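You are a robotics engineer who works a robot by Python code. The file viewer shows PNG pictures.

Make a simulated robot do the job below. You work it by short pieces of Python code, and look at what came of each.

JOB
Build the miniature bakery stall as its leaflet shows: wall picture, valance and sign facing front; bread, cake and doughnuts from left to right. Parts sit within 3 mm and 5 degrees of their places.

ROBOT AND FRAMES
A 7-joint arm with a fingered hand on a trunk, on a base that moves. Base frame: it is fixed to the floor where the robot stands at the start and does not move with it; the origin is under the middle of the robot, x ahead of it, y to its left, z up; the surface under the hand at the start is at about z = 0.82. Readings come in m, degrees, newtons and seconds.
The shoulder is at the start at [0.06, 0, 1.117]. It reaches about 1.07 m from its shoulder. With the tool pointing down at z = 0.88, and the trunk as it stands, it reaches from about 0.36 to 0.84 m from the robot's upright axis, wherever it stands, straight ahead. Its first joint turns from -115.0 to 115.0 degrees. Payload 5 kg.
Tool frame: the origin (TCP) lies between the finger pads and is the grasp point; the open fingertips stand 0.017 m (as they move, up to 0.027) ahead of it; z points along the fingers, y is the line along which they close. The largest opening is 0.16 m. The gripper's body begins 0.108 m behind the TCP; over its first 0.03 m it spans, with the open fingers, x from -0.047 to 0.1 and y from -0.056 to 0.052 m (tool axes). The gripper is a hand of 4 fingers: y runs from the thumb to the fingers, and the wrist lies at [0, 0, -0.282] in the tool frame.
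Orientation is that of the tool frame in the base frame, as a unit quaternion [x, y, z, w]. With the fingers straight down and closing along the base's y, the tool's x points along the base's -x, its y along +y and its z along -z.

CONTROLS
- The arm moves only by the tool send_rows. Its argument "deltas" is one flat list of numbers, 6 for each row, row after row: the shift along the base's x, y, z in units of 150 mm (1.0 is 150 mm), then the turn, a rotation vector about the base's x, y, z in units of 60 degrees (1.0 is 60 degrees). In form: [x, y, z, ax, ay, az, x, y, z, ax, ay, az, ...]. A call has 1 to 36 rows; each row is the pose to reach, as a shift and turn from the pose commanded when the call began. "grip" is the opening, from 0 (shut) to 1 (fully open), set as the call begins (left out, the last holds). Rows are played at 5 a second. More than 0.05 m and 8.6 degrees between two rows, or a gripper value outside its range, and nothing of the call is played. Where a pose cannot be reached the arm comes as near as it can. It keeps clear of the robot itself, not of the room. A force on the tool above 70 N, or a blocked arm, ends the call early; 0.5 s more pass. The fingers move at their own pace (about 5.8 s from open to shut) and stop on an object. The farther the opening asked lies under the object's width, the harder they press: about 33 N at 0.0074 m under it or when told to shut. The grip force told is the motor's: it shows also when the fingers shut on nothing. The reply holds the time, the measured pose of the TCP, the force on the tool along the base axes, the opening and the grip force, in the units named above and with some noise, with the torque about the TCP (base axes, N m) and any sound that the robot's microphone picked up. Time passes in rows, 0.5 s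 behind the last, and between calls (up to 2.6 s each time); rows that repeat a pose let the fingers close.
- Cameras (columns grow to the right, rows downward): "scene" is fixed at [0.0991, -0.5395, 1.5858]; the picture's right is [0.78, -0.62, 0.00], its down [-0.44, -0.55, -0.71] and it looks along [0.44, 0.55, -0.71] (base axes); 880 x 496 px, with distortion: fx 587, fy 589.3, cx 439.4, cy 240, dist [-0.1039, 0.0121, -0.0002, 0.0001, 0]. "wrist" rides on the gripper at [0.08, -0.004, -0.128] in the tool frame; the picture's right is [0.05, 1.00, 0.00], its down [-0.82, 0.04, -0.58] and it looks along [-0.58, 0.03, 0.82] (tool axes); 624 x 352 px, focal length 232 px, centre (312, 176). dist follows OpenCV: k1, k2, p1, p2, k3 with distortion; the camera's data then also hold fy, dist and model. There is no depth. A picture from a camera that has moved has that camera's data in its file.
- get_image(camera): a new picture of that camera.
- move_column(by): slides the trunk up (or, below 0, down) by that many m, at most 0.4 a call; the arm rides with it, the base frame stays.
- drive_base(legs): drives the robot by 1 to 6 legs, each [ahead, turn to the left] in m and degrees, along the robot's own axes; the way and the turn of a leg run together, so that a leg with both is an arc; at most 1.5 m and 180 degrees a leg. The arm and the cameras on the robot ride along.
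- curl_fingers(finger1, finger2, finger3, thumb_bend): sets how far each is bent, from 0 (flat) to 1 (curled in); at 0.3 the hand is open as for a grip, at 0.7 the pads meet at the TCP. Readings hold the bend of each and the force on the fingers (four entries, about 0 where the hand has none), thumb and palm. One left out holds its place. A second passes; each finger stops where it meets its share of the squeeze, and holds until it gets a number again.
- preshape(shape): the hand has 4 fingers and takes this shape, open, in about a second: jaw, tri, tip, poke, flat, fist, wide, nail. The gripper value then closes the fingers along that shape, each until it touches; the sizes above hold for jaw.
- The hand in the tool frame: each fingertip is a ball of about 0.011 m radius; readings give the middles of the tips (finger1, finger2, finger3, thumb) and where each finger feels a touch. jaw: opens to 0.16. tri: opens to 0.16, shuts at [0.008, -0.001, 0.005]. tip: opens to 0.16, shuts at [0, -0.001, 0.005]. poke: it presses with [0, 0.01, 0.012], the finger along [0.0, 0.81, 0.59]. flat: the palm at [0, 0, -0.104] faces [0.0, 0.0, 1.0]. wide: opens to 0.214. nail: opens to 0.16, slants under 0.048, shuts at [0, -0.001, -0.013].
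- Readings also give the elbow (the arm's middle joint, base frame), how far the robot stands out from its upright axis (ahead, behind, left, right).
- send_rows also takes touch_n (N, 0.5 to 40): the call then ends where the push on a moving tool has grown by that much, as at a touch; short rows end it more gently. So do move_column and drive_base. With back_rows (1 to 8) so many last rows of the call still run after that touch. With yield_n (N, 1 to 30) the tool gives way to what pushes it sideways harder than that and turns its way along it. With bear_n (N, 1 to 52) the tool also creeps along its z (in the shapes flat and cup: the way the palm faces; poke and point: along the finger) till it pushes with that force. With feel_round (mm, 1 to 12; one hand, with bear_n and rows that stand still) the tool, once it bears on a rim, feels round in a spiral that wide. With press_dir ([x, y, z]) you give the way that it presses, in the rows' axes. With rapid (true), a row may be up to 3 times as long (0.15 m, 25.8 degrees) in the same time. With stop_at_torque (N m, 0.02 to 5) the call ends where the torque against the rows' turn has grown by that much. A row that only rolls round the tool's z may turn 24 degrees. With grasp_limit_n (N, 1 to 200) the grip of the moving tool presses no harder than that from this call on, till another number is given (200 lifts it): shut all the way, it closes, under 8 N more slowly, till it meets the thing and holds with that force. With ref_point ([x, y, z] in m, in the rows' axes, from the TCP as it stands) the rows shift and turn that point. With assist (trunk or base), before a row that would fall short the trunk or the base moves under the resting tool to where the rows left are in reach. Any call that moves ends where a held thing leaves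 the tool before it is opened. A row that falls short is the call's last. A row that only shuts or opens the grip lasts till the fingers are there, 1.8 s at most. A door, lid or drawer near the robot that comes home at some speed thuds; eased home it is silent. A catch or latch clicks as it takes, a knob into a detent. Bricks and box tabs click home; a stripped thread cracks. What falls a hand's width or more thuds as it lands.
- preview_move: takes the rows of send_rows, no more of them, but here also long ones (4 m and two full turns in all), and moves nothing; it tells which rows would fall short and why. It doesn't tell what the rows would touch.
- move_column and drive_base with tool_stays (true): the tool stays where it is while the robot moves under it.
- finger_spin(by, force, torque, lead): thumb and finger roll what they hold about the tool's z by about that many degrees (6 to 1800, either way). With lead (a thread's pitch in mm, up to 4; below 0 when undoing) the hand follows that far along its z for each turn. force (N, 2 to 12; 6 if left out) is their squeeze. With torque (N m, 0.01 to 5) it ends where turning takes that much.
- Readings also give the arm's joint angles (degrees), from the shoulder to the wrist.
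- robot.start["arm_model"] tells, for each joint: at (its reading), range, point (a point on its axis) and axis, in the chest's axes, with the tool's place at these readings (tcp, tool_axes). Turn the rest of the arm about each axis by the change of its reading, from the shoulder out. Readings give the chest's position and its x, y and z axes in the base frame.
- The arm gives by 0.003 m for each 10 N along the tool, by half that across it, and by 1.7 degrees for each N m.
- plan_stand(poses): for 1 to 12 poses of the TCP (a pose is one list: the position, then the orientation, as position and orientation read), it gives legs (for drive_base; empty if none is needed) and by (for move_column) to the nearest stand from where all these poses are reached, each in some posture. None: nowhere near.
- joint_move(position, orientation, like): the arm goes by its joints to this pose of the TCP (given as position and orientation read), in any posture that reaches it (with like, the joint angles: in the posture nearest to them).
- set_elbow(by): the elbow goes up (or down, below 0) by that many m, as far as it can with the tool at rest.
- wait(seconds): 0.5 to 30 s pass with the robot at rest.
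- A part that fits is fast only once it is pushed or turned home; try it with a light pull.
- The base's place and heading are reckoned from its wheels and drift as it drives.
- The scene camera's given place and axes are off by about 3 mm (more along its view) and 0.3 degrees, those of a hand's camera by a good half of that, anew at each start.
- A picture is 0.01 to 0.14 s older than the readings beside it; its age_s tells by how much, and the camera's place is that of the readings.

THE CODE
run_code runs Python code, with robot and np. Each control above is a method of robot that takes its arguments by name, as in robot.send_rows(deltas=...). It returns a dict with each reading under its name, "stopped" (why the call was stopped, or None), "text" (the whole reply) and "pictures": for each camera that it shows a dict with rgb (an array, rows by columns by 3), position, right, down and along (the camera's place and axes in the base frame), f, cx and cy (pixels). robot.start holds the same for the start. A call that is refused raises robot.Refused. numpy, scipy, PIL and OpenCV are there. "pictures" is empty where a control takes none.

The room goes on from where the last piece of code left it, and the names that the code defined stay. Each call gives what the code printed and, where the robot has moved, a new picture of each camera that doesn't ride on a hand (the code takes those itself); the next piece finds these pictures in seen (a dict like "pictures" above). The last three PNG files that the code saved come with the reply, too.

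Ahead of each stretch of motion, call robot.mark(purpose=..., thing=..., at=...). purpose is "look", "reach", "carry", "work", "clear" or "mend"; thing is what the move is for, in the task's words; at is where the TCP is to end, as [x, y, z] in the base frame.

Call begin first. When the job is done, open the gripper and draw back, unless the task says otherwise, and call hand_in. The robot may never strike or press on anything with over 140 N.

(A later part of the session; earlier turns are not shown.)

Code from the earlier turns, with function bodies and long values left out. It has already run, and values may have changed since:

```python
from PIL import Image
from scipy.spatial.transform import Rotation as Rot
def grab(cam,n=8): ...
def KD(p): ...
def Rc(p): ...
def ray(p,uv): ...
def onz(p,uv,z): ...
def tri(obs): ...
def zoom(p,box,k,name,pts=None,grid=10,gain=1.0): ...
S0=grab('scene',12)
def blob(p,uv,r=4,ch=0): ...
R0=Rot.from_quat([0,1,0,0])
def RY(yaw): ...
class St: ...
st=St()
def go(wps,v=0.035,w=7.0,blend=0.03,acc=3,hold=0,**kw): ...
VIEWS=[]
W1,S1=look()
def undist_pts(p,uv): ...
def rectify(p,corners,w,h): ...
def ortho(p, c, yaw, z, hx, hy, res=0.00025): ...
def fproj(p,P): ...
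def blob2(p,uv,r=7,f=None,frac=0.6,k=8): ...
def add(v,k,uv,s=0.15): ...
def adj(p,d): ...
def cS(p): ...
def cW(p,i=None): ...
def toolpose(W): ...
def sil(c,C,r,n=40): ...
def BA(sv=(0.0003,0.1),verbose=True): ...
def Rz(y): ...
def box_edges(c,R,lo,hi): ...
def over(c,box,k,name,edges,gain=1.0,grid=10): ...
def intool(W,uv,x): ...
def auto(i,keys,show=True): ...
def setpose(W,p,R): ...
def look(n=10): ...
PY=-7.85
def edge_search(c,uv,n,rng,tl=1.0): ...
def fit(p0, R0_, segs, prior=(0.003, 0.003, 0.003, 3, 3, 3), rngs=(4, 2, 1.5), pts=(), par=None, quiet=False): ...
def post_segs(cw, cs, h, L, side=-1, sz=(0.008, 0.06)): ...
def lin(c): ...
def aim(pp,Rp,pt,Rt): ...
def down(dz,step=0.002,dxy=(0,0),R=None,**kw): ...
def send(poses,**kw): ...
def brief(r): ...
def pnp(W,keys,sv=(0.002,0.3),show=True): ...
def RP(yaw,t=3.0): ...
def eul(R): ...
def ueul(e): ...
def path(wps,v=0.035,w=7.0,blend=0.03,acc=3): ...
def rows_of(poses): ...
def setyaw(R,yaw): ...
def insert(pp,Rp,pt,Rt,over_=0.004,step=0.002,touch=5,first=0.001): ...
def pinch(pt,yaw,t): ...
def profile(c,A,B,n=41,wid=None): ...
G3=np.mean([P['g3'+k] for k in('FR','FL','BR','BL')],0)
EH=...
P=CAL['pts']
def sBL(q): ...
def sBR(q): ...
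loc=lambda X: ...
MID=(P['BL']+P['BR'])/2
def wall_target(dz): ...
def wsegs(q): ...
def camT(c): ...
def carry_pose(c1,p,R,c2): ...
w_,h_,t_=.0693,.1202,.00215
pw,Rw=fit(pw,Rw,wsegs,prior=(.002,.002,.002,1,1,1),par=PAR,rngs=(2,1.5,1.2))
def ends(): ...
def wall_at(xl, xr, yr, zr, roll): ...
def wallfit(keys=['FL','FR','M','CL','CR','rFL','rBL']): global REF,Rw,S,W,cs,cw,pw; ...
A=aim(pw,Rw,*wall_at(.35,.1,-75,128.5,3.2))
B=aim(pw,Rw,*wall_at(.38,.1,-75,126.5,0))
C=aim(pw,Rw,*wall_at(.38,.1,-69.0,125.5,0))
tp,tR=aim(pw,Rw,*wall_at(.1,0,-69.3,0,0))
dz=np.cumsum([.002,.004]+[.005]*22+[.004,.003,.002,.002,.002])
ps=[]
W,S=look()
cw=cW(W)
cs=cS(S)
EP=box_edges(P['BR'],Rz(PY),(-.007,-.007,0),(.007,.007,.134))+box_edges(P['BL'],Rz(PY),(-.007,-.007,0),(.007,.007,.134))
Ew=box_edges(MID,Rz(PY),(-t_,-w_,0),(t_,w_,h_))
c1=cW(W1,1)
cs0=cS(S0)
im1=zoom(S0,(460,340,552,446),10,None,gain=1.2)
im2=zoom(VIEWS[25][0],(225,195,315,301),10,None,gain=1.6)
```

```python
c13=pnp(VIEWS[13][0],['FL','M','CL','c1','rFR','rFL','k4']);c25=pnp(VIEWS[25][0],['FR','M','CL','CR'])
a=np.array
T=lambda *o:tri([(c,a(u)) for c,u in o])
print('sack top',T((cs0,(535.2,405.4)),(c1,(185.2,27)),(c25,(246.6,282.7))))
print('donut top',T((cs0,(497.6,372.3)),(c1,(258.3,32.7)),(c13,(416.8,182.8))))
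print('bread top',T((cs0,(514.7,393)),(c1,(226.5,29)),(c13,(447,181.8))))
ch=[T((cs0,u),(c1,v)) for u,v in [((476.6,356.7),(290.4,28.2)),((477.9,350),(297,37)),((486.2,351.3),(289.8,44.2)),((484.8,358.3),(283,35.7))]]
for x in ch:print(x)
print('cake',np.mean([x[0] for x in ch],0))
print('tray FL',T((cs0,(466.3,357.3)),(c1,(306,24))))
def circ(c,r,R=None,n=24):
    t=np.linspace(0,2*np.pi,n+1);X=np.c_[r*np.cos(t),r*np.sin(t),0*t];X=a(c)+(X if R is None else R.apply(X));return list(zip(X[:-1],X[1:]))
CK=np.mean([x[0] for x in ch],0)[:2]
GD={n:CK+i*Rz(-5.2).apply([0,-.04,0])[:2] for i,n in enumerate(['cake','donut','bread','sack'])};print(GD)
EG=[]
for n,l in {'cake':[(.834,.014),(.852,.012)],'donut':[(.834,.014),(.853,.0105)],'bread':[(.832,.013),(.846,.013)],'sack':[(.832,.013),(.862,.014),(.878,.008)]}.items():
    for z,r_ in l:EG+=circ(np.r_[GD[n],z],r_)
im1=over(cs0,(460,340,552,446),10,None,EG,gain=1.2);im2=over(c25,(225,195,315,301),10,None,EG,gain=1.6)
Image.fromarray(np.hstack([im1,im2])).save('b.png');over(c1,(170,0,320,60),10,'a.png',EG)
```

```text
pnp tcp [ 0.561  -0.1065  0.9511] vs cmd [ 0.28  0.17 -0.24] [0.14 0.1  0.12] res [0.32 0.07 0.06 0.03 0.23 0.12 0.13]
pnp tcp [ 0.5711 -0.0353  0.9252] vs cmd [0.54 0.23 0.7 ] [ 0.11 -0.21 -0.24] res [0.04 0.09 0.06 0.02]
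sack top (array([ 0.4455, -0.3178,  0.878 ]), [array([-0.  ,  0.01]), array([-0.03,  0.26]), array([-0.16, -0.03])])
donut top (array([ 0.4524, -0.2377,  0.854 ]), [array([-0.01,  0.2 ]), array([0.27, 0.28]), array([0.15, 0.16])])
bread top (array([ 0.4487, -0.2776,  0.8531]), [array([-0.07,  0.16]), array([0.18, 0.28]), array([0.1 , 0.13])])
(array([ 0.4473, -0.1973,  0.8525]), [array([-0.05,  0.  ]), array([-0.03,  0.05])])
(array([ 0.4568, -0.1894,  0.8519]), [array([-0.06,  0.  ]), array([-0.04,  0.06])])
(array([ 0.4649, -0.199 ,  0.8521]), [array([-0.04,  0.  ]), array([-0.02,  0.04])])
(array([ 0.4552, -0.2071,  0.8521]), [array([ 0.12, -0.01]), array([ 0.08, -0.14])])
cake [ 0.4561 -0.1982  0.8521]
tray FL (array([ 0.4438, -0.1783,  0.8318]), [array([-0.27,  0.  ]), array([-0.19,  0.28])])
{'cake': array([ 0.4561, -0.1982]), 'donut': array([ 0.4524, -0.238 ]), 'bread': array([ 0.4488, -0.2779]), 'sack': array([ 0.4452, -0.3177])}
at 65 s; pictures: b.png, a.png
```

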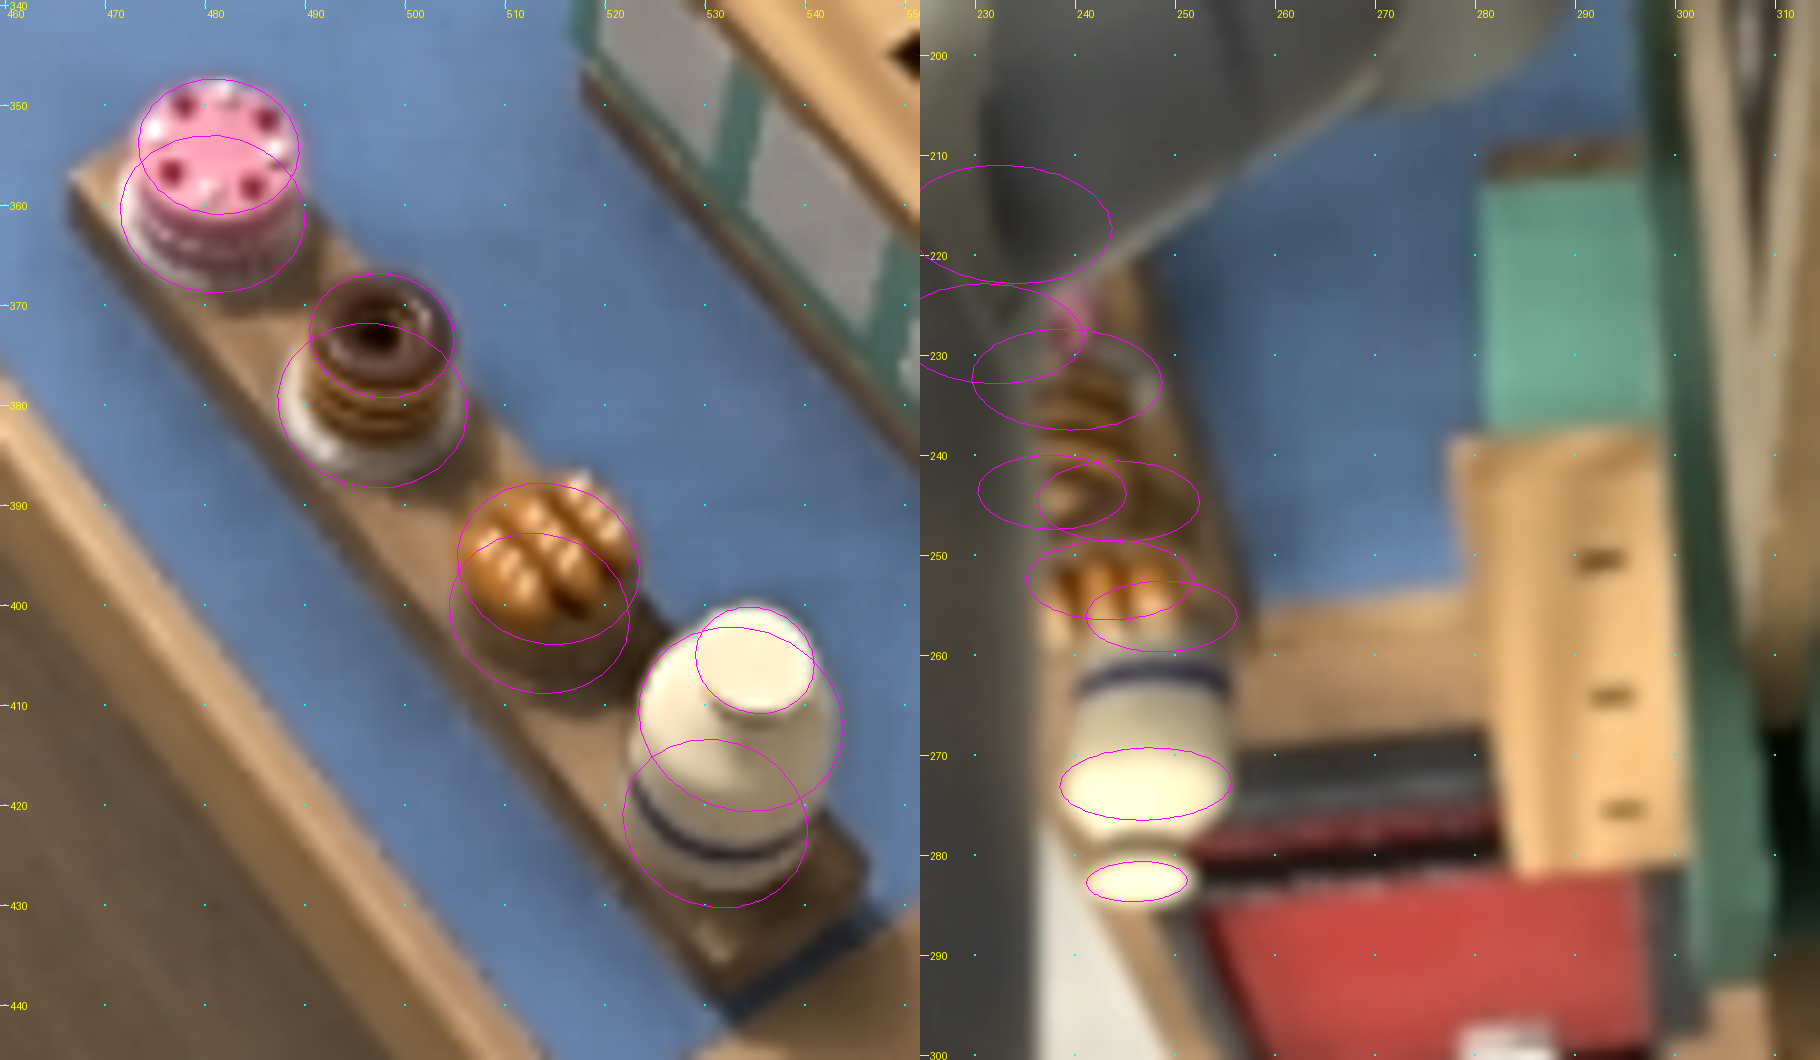

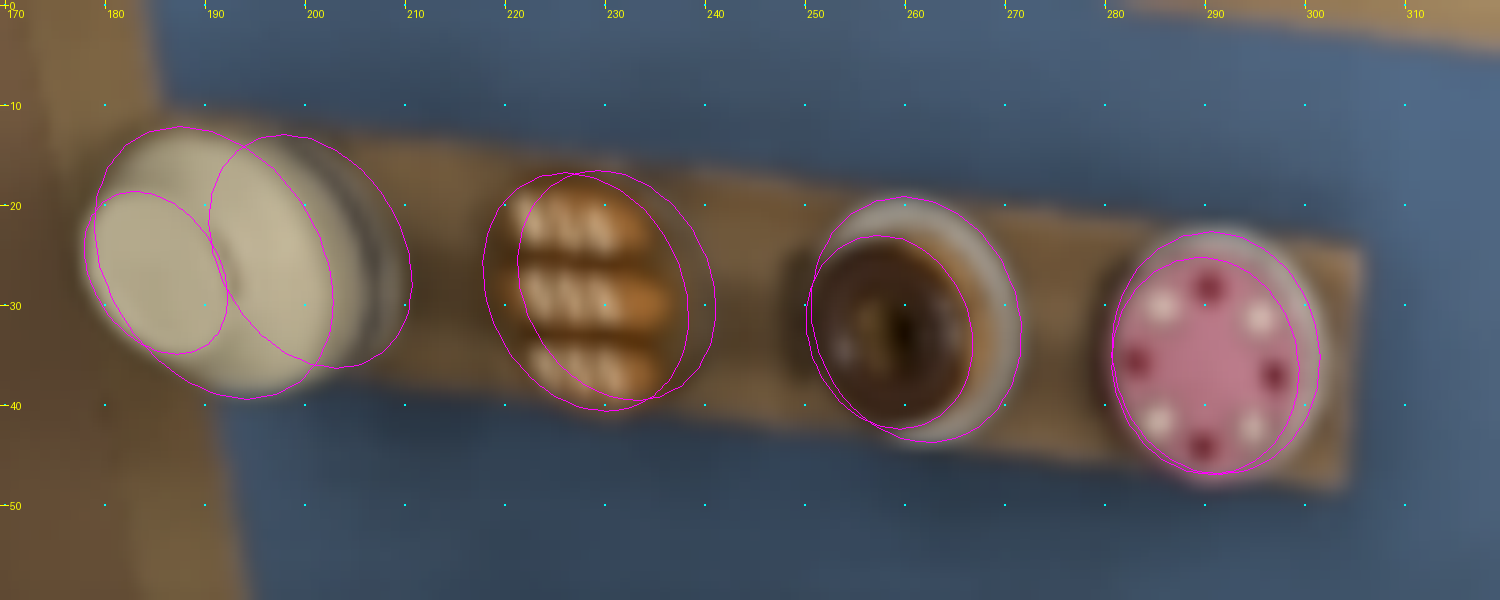

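```python
FB=[.03,.12,.3,.58,.62,.69,.71]
FT=a([[.123,-.0137],[.112,-.005],[.090,.0065],[.035,.006],[.026,.006],[.0136,.006],[.009,.006]])
FD=a([[.1023,-.031],[.096,-.027],[.0841,-.0198],[.0517,-.0134],[.0442,-.0124],[.0332,-.0116],[.028,-.011]])
FP=a([[.0757,-.0619],[.074,-.0605],[.0706,-.0579],[.0621,-.0526],[.0566,-.0516],[.0495,-.0492],[.0455,-.0484]])
TW=[0,.01,.032,.048,.16]
TT=a([[-.013,.0035],[-.017,.0035],[-.029,.0035],[-.037,.0035],[-.093,.0035]]);TD=a([[-.0254,-.0176],[-.0286,-.018],[-.0387,-.018],[-.045,-.018],[-.0853,-.0187]]);TP=a([[-.0527,-.0472],[-.0551,-.0488],[-.0619,-.0514],[-.0658,-.0537],[-.0695,-.0548]])
def bend_of(w): return float(np.interp(w/2+.011,FT[::-1,0],FB[::-1]))
def hand(w,b1=None,b3=None):
    ip=lambda x,X,Y:a([np.interp(x,X,Y[:,0]),np.interp(x,X,Y[:,1])])
    C=[];Rr=[];N=[]
    def chain(nm,x,js,rs):
        for i in range(3):
            for t in np.linspace(0,1,6)[(1 if i else 0):]:
                q=js[i]*(1-t)+js[i+1]*t;C.append([x,*q]);Rr.append(rs[i]*(1-t)+rs[i+1]*t);N.append(nm+'%d'%i)
    b2=bend_of(w)
    for nm,x,b in(('f1',.03,b2 if b1 is None else b1),('f2',0,b2),('f3',-.03,b2 if b3 is None else b3)):
        chain(nm,x,[a([.036,-.104]),ip(b,FB,FP),ip(b,FB,FD),ip(b,FB,FT)],[.015,.015,.0135,.011])
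    chain('th',0,[a([-.04,-.104]),ip(w,TW,TP),ip(w,TW,TD),ip(w,TW,TT)],[.018,.018,.0155,.013])
    for x in np.linspace(-.037,.037,6):
        for y in np.linspace(-.044,.04,7):
            for z in(-.117,-.135,-.155):C.append([x,y,z]);Rr.append(.014);N.append('palm')
    for x in(.06,.085):C.append([x,-.004,-.133]);Rr.append(.024);N.append('cam')
    for z in np.arange(-.18,-.34,-.02):C.append([0,0,z]);Rr.append(.05);N.append('wrist')
    C.append([-.055,0,-.17]);Rr.append(.025);N.append('box')
    return a(C),a(Rr),N
OB={}
def obox(n,c,yaw,lo,hi):OB[n]=('b',a(c,float),Rz(yaw),a(lo,float),a(hi,float))
def ocyl(n,xy,r,z0,z1):OB[n]=('c',a(xy[:2],float),r,z0,z1)
def sdf(o,X):
    if o[0]=='b':
        q=np.abs(o[2].inv().apply(X-o[1])-(o[3]+o[4])/2)-(o[4]-o[3])/2
    else:
        q=np.c_[np.linalg.norm(X[:,:2]-o[1],axis=1)-o[2],np.abs(X[:,2]-(o[3]+o[4])/2)-(o[4]-o[3])/2]
    return np.linalg.norm(np.maximum(q,0),axis=1)+np.minimum(q.max(1),0)
def clear(p,R,H,skip=(),top=1):
    X=p+R.apply(H[0]);out=[]
    for n,o in OB.items():
        if n in skip:continue
        d=sdf(o,X)-H[1];i=d.argmin();out.append((round(float(d[i])*1e3,1),n,H[2][i]))
    return sorted(out)[:top]
obox('table',(.7,0,.823),-5.3,(-.28,-1,-.05),(.35,1,0))
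obox('plate',MID,PY,(-.101,-.088,-.02),(.017,.088,0))
obox('wall',MID,PY,(-.002,-.069,0),(.002,.069,.12))
for k in('BL','BR'):obox(k,P[k],PY,(-.007,-.007,0),(.007,.007,.142))
WP={n:np.mean([P[n+k] for k in('FR','FL','BR','BL')],0) for n in('w1','w2')};print(WP)
for n in WP:obox(n,WP[n],-5.2,(-.006,-.006,-.135),(.006,.006,.008))
obox('rack',(WP['w2']+G3)/2*[1,1,0]+[0,0,.834],-5.2,(-.068,-.015,-.012),(.068,.015,0))
obox('tray',np.r_[(GD['donut']+GD['bread'])/2,.832],-5.2,(-.014,-.08,-.01),(.014,.08,0))
for n,z in(('cake',.854),('donut',.856),('bread',.854),('sack',.878)):ocyl(n,GD[n],.014 if n!='donut' else .012,.832,z)
obox('counter',P['c2'],-5.1,(-.021,-.062,-.06),(.021,.062,0))
RC=np.mean([P[k] for k in('rFL','rFR','rBL','rBR')],0);obox('roof',RC,-5.2,(-.062,-.088,-.02),(.055,.088,0))
OB['leaflet']=('b',a([.7885,.0976,.823]),Rz(-5.3)*Rot.from_euler('y',30,degrees=True),a([0,-.42,0]),a([.02,.5,.3]))
q=onz(cs0,[(618,430),(555,476),(670,484)],.85);print('box',q)
obox('redbox',np.r_[q[0][:2],.85],-5,(-.13,-.16,-.03),(0,0,.02))
def RQ(yaw,th,t): return Rz(yaw)*Rot.from_euler('y',th,degrees=True)*Rot.from_euler('x',t,degrees=True)*R0
def pq(pt,yaw,th,t):
    R=RQ(yaw,th,t);return a(pt,float)-R.apply([0,0,.005]),R
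for nm,Hs in(('tip',[hand(.037,.03,.03),hand(.037,.3,.3)]),('curl .5',[hand(.037,.5,.5)]),('curl .35',[hand(.037,.35,.35)])):
  for hz in(.025,.041):
    res=[]
    for yaw in range(-270,90,5):
        for th in range(-55,56,5):
            c1_=min(clear(*pq(np.r_[GD['sack'],.832+hz],yaw-5.2,th,2.6),H,('sack',))[0] for H in Hs)
            c2_=min(clear(*pq(P['M']+[0,0,hz],yaw+PY,th,2.6),H,('sack',))[0] for H in Hs)
            res.append((min(c1_[0],c2_[0]),yaw,th,c1_,c2_))
    res.sort(reverse=True);print(nm,hz)
    for x in res[:5]:print('  ',x)
```

```text
{'w1': array([0.4891, 0.1152, 0.9698]), 'w2': array([0.5229, 0.112 , 0.9698])}
box [[ 0.5203 -0.4081  0.85  ]
 [ 0.407  -0.3978  0.85  ]
 [ 0.5135 -0.5019  0.85  ]]
tip 0.025
   (-3.4, 30, -40, (-3.4, 'bread', 'f22'), (-2.9, 'wall', 'th2'))
   (-3.4, 30, -45, (-3.4, 'bread', 'f22'), (-2.9, 'wall', 'th2'))
   (-4.8, 30, -50, (-3.4, 'bread', 'f22'), (-4.8, 'w1', 'f32'))
   (-5.3, 35, -35, (-1.1, 'bread', 'f22'), (-5.3, 'wall', 'th2'))
   (-5.5, 25, -50, (-5.5, 'bread', 'f22'), (-5.5, 'w2', 'f32'))
tip 0.041
   (-1.6, 10, -15, (8.3, 'bread', 'f22'), (-1.6, 'w1', 'f12'))
   (-1.7, -200, 40, (-0.8, 'redbox', 'f32'), (-1.7, 'BL', 'th2'))
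   (-1.7, -200, 35, (0.5, 'redbox', 'f32'), (-1.7, 'BL', 'th2'))
   (-1.9, -200, 30, (1.6, 'redbox', 'f32'), (-1.9, 'BL', 'th2'))
   (-2.1, -200, 45, (-2.1, 'redbox', 'f32'), (-1.7, 'BL', 'th2'))
curl .5 0.025
   (-3.4, 30, -30, (-3.4, 'bread', 'f22'), (-3.0, 'wall', 'th2'))
   (-3.4, 30, -35, (-3.4, 'bread', 'f22'), (-2.9, 'wall', 'th2'))
   (-4.3, 30, -40, (-3.4, 'bread', 'f22'), (-4.3, 'plate', 'f12'))
   (-5.2, 30, -25, (-3.5, 'bread', 'f22'), (-5.2, 'wall', 'th0'))
   (-5.3, 35, -35, (-1.1, 'bread', 'f22'), (-5.3, 'wall', 'th2'))
curl .5 0.041
   (4.7, 15, -50, (7.8, 'bread', 'f12'), (4.7, 'wall', 'th2'))
   (4.7, 15, -55, (6.0, 'bread', 'f12'), (4.7, 'wall', 'th2'))
   (4.1, 15, -45, (8.2, 'bread', 'f22'), (4.1, 'BL', 'f32'))
   (3.0, -185, 55, (6.0, 'bread', 'th2'), (3.0, 'wall', 'f12'))
   (2.8, -190, 55, (6.0, 'bread', 'th2'), (2.8, 'BL', 'th2'))
curl .35 0.025
   (-3.4, 30, -30, (-3.4, 'bread', 'f22'), (-3.0, 'wall', 'th2'))
   (-3.4, 30, -35, (-3.4, 'bread', 'f22'), (-2.9, 'wall', 'th2'))
   (-3.5, 30, -40, (-3.4, 'bread', 'f22'), (-3.5, 'plate', 'f12'))
   (-5.2, 30, -25, (-3.5, 'bread', 'f22'), (-5.2, 'wall', 'th0'))
   (-5.3, 35, -35, (-1.1, 'bread', 'f22'), (-5.3, 'wall', 'th2'))
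curl .35 0.041
   (8.3, 5, -20, (8.3, 'bread', 'f22'), (10.1, 'wall', 'th2'))
   (8.3, 5, -25, (8.3, 'bread', 'f22'), (10.1, 'wall', 'th2'))
   (8.3, 5, -30, (8.3, 'bread', 'f22'), (10.1, 'wall', 'th2'))
   (8.3, 5, -35, (8.3, 'bread', 'f22'), (10.1, 'wall', 'th2'))
   (8.3, 5, -40, (8.3, 'bread', 'f22'), (10.1, 'wall', 'th2'))
at 65 s; pictures: none, as the robot has not moved
```

```python
def check(ps,H,skip=(),held=None):
    worst=[]
    prev=(st.p,st.R)
    for i,(p,R) in enumerate(ps):
        for t in(.33,.66,1):
            q=prev[0]*(1-t)+a(p)*t;Rq=Rot.from_rotvec((R*prev[1].inv()).as_rotvec()*t)*prev[1]
            worst.append(clear(q,Rq,H,skip)[0]+(i,))
        prev=(p,R)
    pv=robot.preview_move(deltas=rows_of(ps));ok='every row is in reach' in pv['text']
    print('rows',len(ps),'least clearance',min(worst),'reach',ok or pv['text']);return min(worst)[0],ok
SY,STH=7,-25
for hz in(.033,.041):
    for w in(.027,.036):
        H=hand(w,.36,.36);print(hz,w,clear(*pq(np.r_[GD['sack'],.832+hz],SY-5.2,STH,2.6),H,('sack',),3),clear(*pq(P['M']+[0,0,hz],SY+PY,STH,2.6),H,('sack',),4))
hp,hR=pq(np.r_[GD['sack'],.912],SY-5.2,STH,2.6)
ps=[(st.p,st.R)]*2+path([(st.p+[0,0,.105],st.R,.03),((.50,-.17,1.02),RQ(-50,-8,4),.05),(hp+[0,0,.04],hR,.03),(hp,hR)],v=.033,w=8)
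c_,ok=check(ps,hand(.05));c_2,_=check(ps,hand(.137))
assert ok and min(c_,c_2)>5
robot.mark(purpose='clear',thing='wall',at=list(st.p+[0,0,.1]))
r=send(ps[:2],grip=0.85)
robot.mark(purpose='reach',thing='flour sack',at=[*GD['sack'],0.87])
r=send(ps[2:])
def curl(**k):
    r=robot.curl_fingers(**k);st.last=r;brief(r);print(r['bend'],r['fingertips']);return r
print(r['bend'],r['fingertips'])
r=curl(finger2=0.61,thumb_bend=0.61)
W,S=look();cw=cW(W);cs=cS(S)
over(cw,(0,0,624,352),2,'a.png',EG,gain=1.2,grid=50);over(cw,(265,55,425,165),9,'b.png',EG);over(cs,(420,150,540,310),6,'c.png',EP+Ew)
```

```text
0.033 0.027 [(0.3, 'bread', 'f22'), (13.1, 'donut', 'f32'), (20.3, 'table', 'f12')] [(9.7, 'wall', 'th2'), (15.0, 'BL', 'f22'), (16.6, 'plate', 'f12'), (18.7, 'w2', 'f12')]
0.033 0.036 [(0.3, 'bread', 'f22'), (13.1, 'donut', 'f32'), (20.3, 'table', 'f12')] [(9.0, 'wall', 'th2'), (14.2, 'BL', 'f22'), (16.6, 'plate', 'f12'), (18.7, 'w2', 'f12')]
0.041 0.027 [(8.2, 'bread', 'f22'), (15.6, 'donut', 'f12'), (27.3, 'tray', 'f12')] [(9.7, 'wall', 'th2'), (15.0, 'BL', 'f22'), (18.7, 'w2', 'f12'), (23.4, 'plate', 'f12')]
0.041 0.036 [(8.3, 'bread', 'f22'), (15.6, 'donut', 'f12'), (27.3, 'tray', 'f12')] [(9.0, 'wall', 'th2'), (14.2, 'BL', 'f22'), (18.7, 'w2', 'f12'), (23.4, 'plate', 'f12')]
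rows 22 least clearance (22.1, 'wall', 'th2', 0) reach True
rows 22 least clearance (17.0, 'BR', 'f12', 12) reach True
t 67.3 stop None cmd [ 0.5706 -0.0355  0.9245] pos [0.5707, -0.0337, 0.9243] zyx [-98.6  -5.3  -9.3] F [-0.4, 0.4, 0.7] T [0.0, 0.0, 0.02] w 0.1356 [0.0, 0.0, 0.1, 0.0, 0.0, 0.0]
   > mean force: [0.11, -0.06, 0.23]
t 71.9 stop None cmd [ 0.4431 -0.318   0.9165] pos [0.4429, -0.318, 0.9155] zyx [  3.1 -24.9   3.8] F [-0.2, 0.5, 0.9] T [0.0, 0.0, 0.0] w 0.1357 [0.0, 0.1, 0.1, 0.1, 0.0, 0.0]
[0.36, 0.36, 0.36, 0.36] [[0.0296, 0.0783, 0.0059], [-0.0001, 0.0781, 0.0064], [-0.0304, 0.0779, 0.0052], [0.0001, -0.08, 0.0036]]
t 73.2 stop None cmd [ 0.4431 -0.318   0.9165] pos [0.4425, -0.3181, 0.9155] zyx [  3.1 -24.9   3.7] F [0.9, 0.4, 0.4] T [-0.01, -0.02, -0.02] w 0.1058 [0.1, 0.1, 0.0, 0.1, 0.1, 0.1]
   > mean force: [-0.24, -0.25, 0.06]
[0.36, 0.55, 0.36, 0.44] [[0.0296, 0.0783, 0.0059], [0.0003, 0.0401, 0.0081], [-0.0304, 0.0779, 0.0052], [-0.0012, -0.039, 0.0086]]
view 26 rep-cmd [-0.2 -0.1 -1.4]
at 73 s; pictures: scene, a.png, b.png, c.png
```

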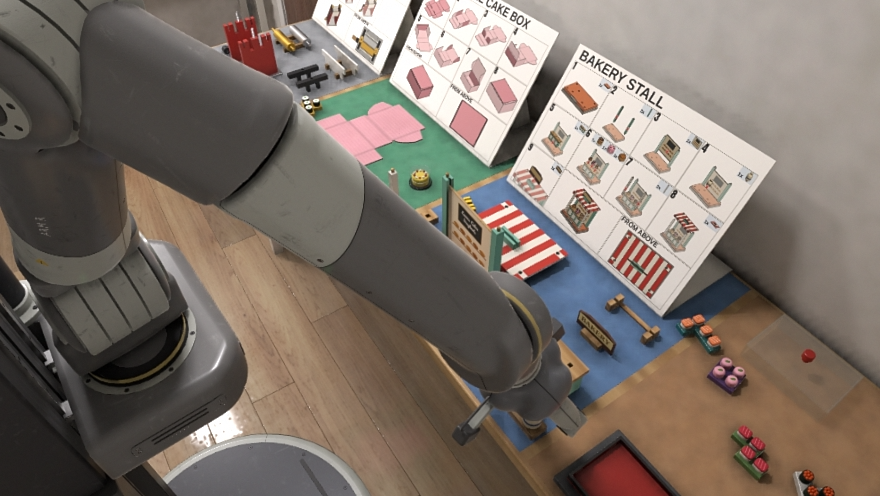

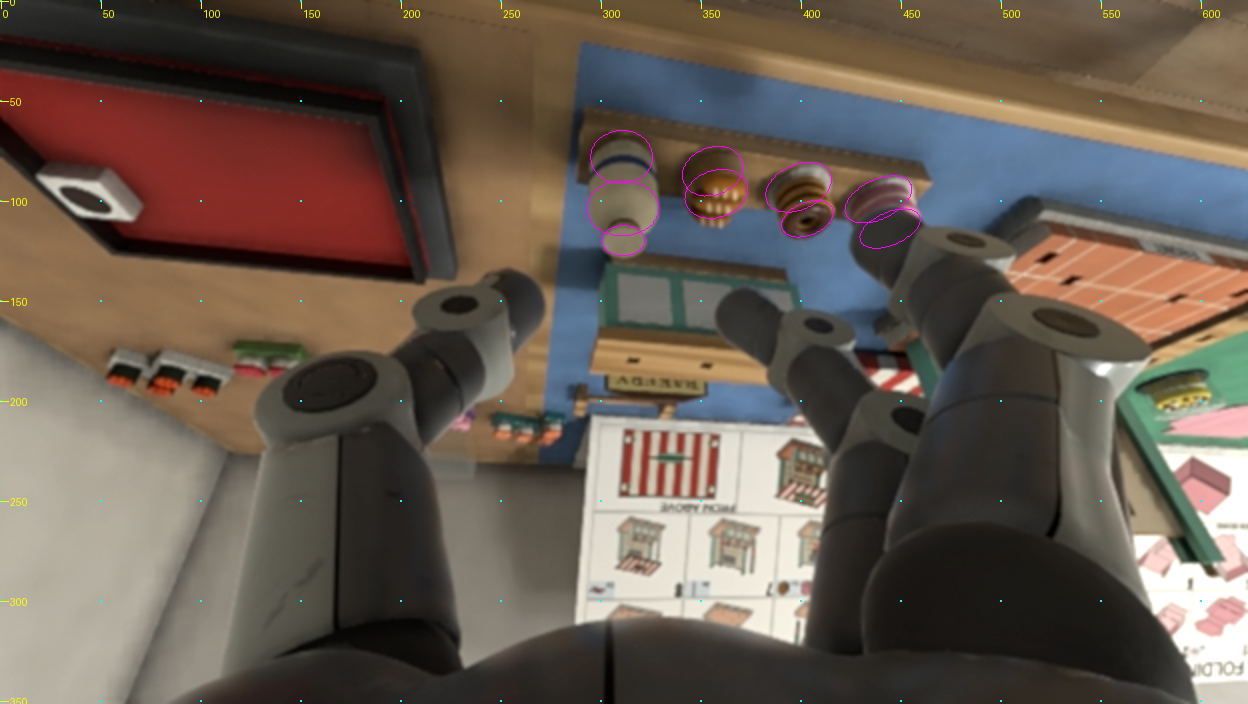

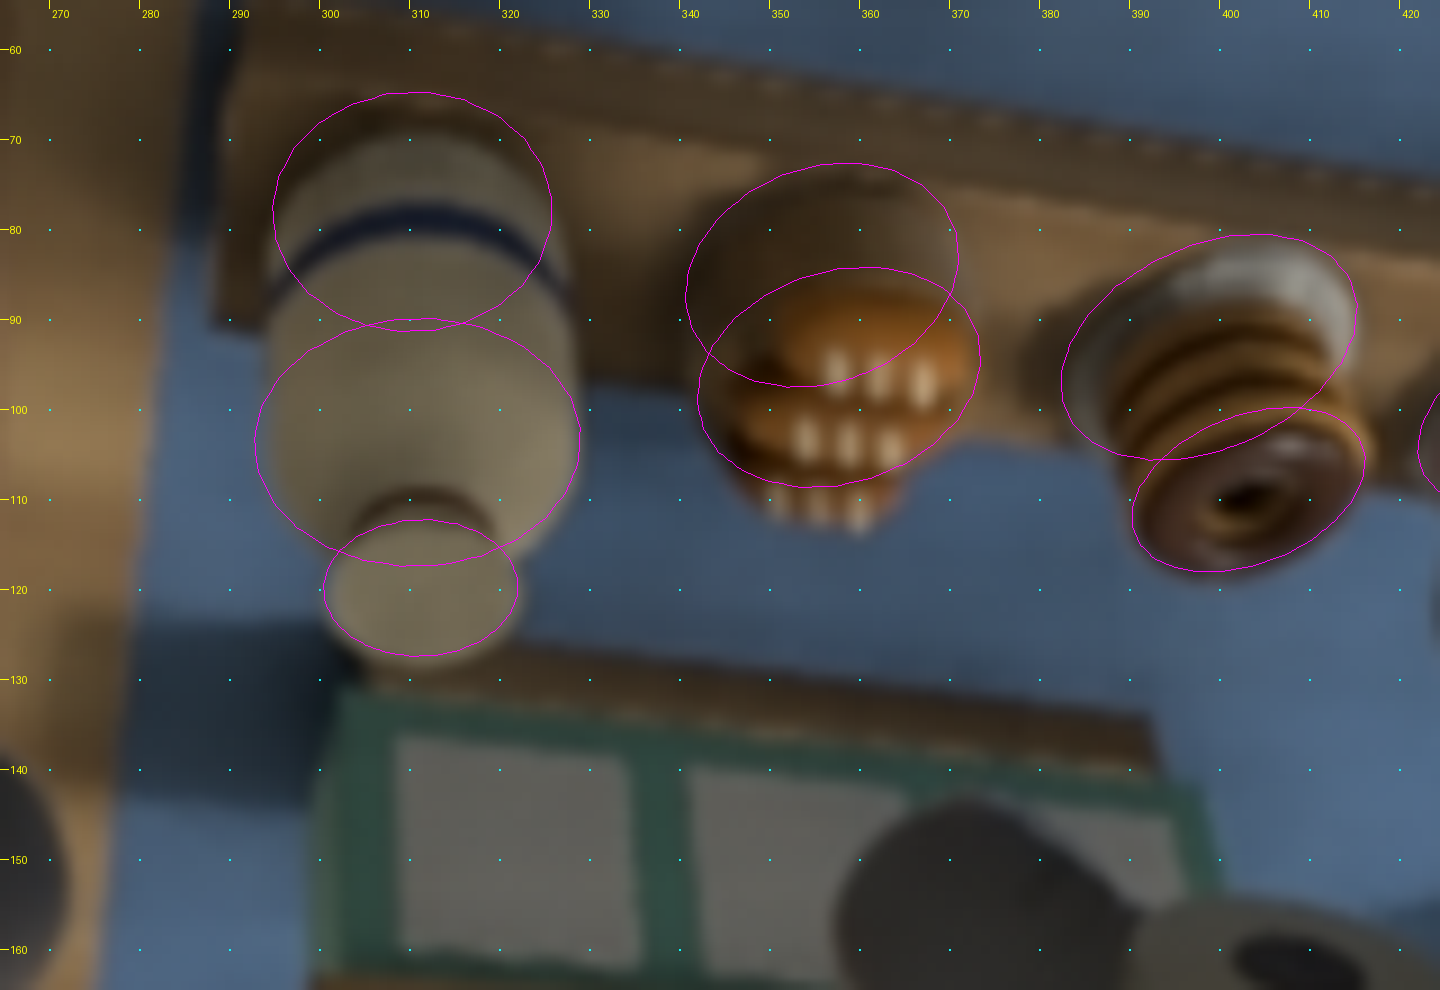

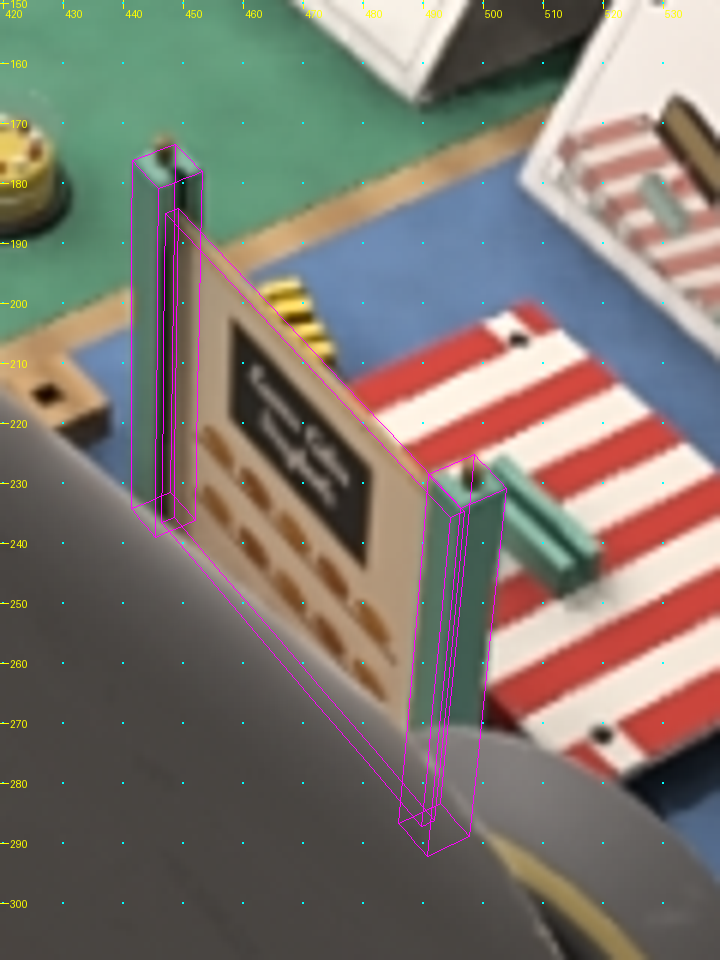

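```python
W,S=look();cw=cW(W)
p,R=toolpose(W)
pts=np.vstack([sil(cw,p+R.apply([0,.029,.006]),0.011),sil(cw,p+R.apply([0,-.031,.0035]),0.013)])
zoom(W,(220,110,420,210),7,'a.png',pts=pts,gain=1.6)
```

```text
view 27 rep-cmd [-0.2 -0.1 -1.4]
at 73 s; pictures: a.png
```

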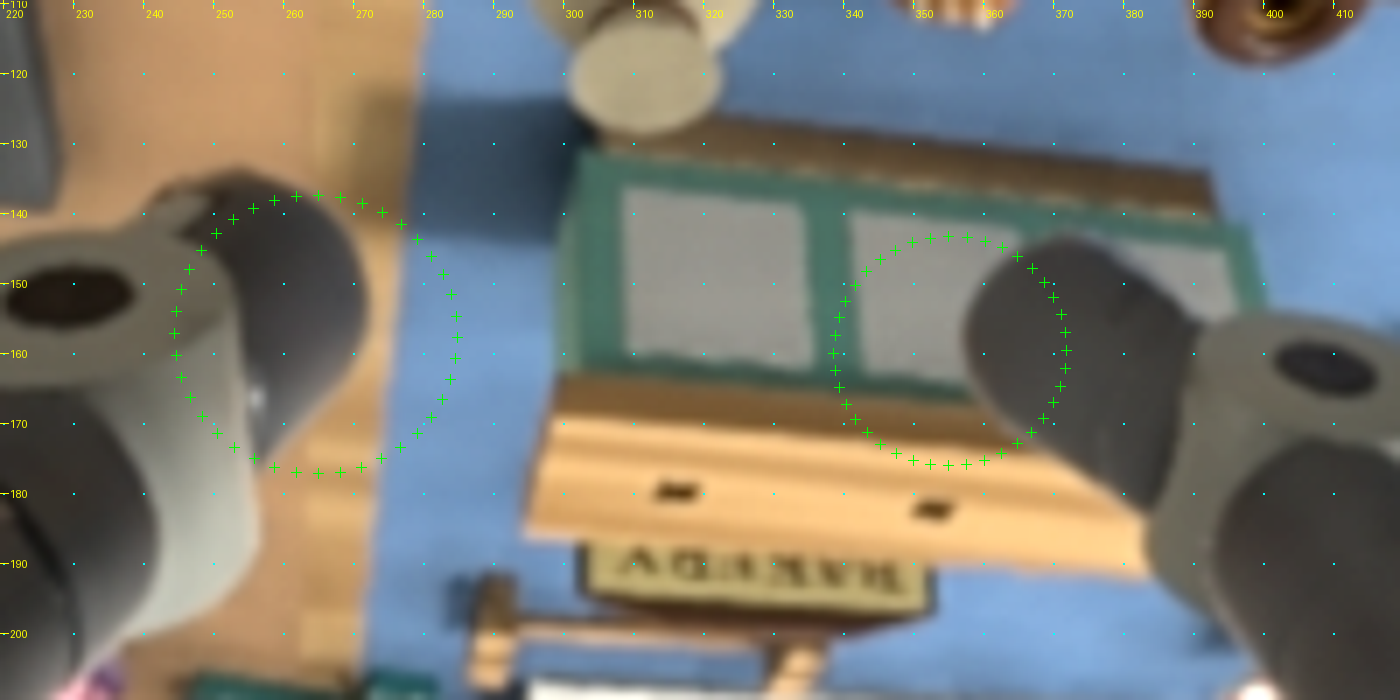

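```python
SY=8;SK=GD['sack']+[.0002,.0002]
r=go([pq(np.r_[SK,.872],SY-5.2,STH,2.6)],v=.015,acc=2)
print(r['bend'],r['fingertips'])
W,S=look();cw=cW(W)
over(cw,(240,80,420,210),7,'a.png',EG,gain=1.6)
```

```text
t 74.7 stop None cmd [ 0.4433 -0.3178  0.8765] pos [0.4432, -0.3181, 0.8769] zyx [  4.2 -24.6   4.3] F [0.4, -0.9, -0.3] T [-0.02, -0.01, -0.01] w 0.0984 [0.0, 0.1, 0.1, 0.1, 0.1, 0.0]
[0.36, 0.61, 0.36, 0.61] [[0.0296, 0.0783, 0.0059], [0.0004, 0.0294, 0.0059], [-0.0304, 0.0779, 0.0052], [0.0001, -0.0311, 0.0038]]
view 28 rep-cmd [ 0.4  0.5 -0.5]
at 75 s; pictures: scene, a.png
```

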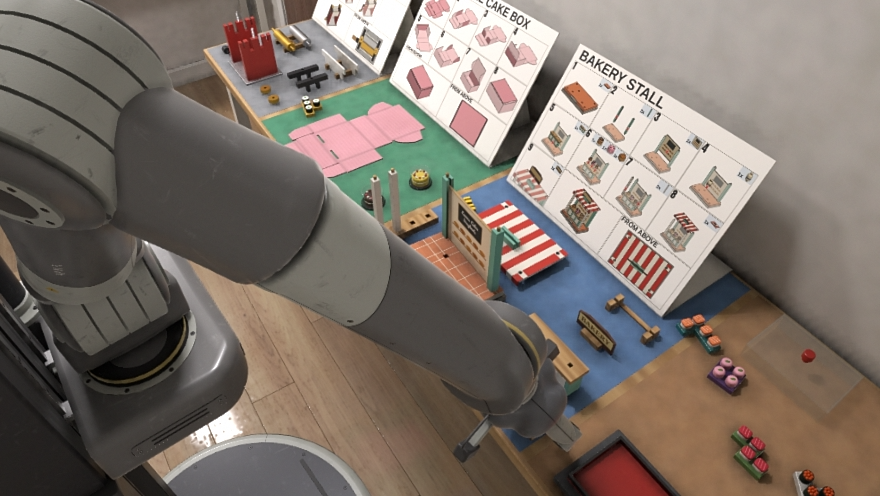

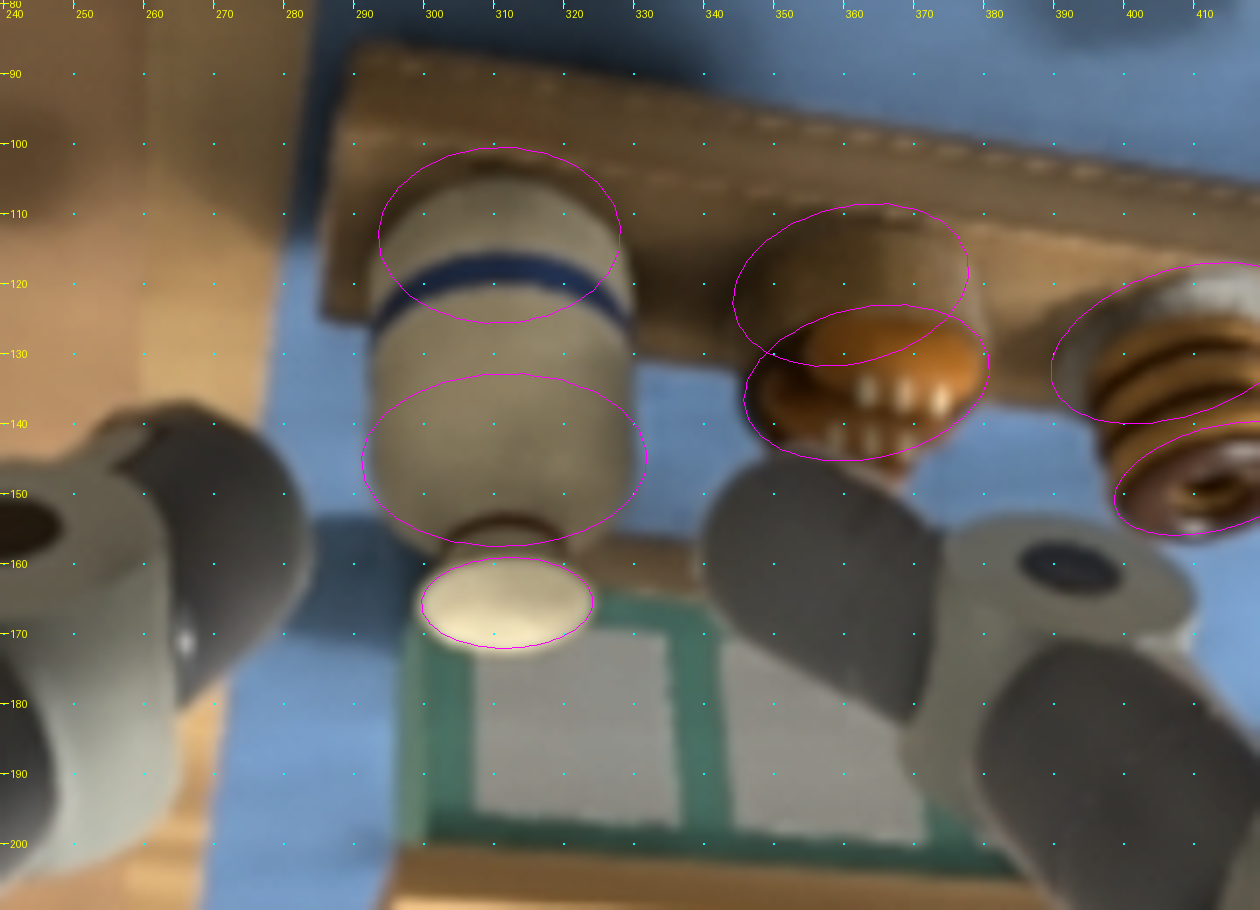

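```python
r=go([pq(np.r_[SK,.8632],SY-5.2,STH,2.6)],v=.004,acc=1,touch_n=3,grasp_limit_n=15)
r=curl(finger2=0.655,thumb_bend=0.655)
W,S=look();cw=cW(W)
over(cw,(240,80,420,210),7,'a.png',EG,gain=1.6)
```

```text
t 76.0 stop None cmd [ 0.4433 -0.3178  0.8677] pos [0.4437, -0.3184, 0.8679] zyx [  4.1 -24.8   4.3] F [0.4, -0.5, 1.1] T [0.03, -0.01, 0.0] w 0.0984 [0.0, 0.2, 0.0, 0.1, 0.0, 0.0]
t 77.2 stop None cmd [ 0.4433 -0.3178  0.8677] pos [0.4435, -0.3184, 0.8681] zyx [  4.1 -24.8   4.2] F [0.3, 0.5, -0.1] T [0.03, 0.02, 0.0] w 0.0906 [0.1, 5.2, 0.0, 0.0, 5.3, 0.1]
   > mean force: [0.08, 0.33, 0.28]
   > touch: [-, [0.0002, 0.0148, 0.0067], -, [0.0, -0.0122, 0.0049]]
[0.36, 0.64, 0.36, 0.66] [[0.0296, 0.0783, 0.0059], [-0.0007, 0.0211, 0.0064], [-0.0304, 0.0779, 0.0052], [0.0002, -0.0232, 0.0045]]
view 29 rep-cmd [ 1.  -1.6 -1.5]
at 77 s; pictures: scene, a.png
```

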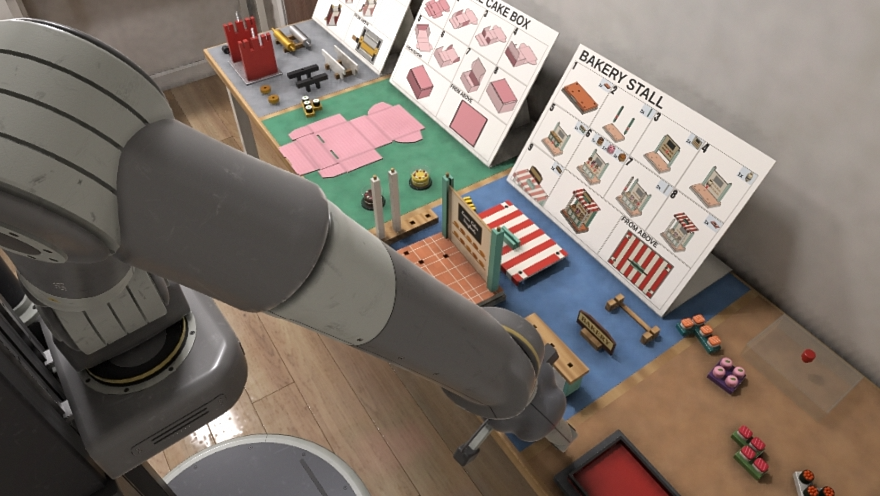

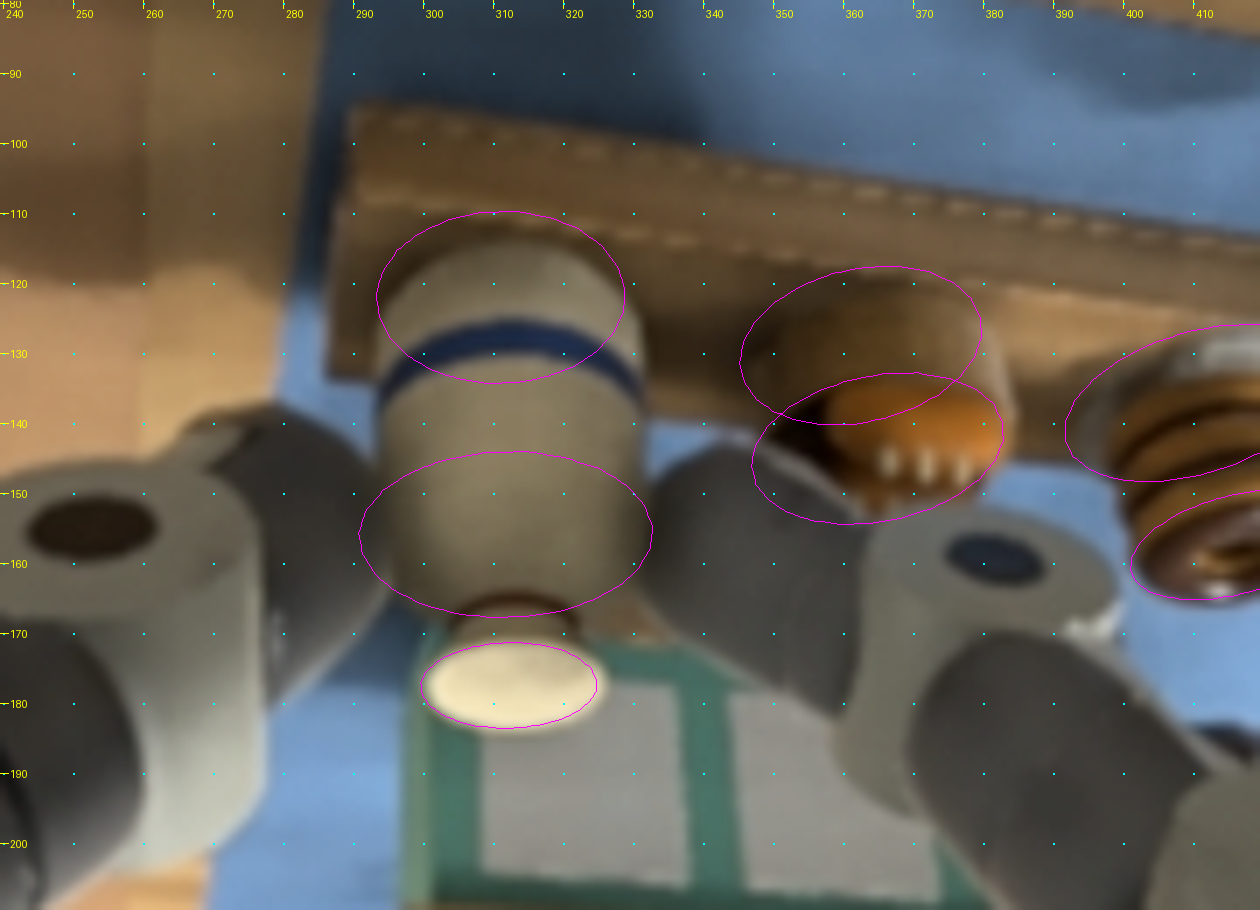

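```python
W29=W
del OB['sack']
hp,hR=pq(P['M']+[0,0,.0312+.014],SY+PY,STH,2.6)
fr=Rz(PY).apply([-1,0,0])
wps=[(st.p+[0,0,.065],st.R,.025),(hp+fr*.045+[0,-.02,.03],hR,.04),(hp+[0,0,.018],hR,.015),(hp,hR)]
ps=path(wps,v=.028)
c_,ok=check(ps[2:],hand(.024,.36,.36),skip=('bread',));assert ok and c_>5
robot.mark(purpose='carry',thing='flour sack',at=list(hp-[0,0,.014]))
r=send(ps+[ps[-1]])
W,S=look();cw=cW(W);cs=cS(S)
ES=[]
for z,r_ in [(0,.013),(.03,.013),(.046,.008)]:ES+=circ(P['M']+[0,0,.014+z],r_)
over(cw,(0,0,624,352),2,'a.png',ES+EH+EP,gain=1.3,grid=50);over(cw,(260,80,370,200),8,'b.png',ES+EH,gain=1.5);over(cs,(400,190,490,290),9,'c.png',ES+EH)
```

```text
rows 16 least clearance (9.5, 'wall', 'th2', 15) reach True
t 81.4 stop None cmd [ 0.5447 -0.0024  0.8925] pos [0.5457, -0.0005, 0.8913] zyx [  1.5 -24.8   3.2] F [-0.1, -0.8, -0.6] T [0.0, 0.03, 0.02] w 0.0905 [0.0, 5.3, 0.0, 0.1, 5.3, 0.1]
   > touch: [-, [-0.0006, 0.0132, 0.0071], -, [0.0002, -0.0119, 0.0055]]
view 30 rep-cmd [-0.3 -0.1 -1.2]
at 81 s; pictures: scene, a.png, b.png, c.png
```

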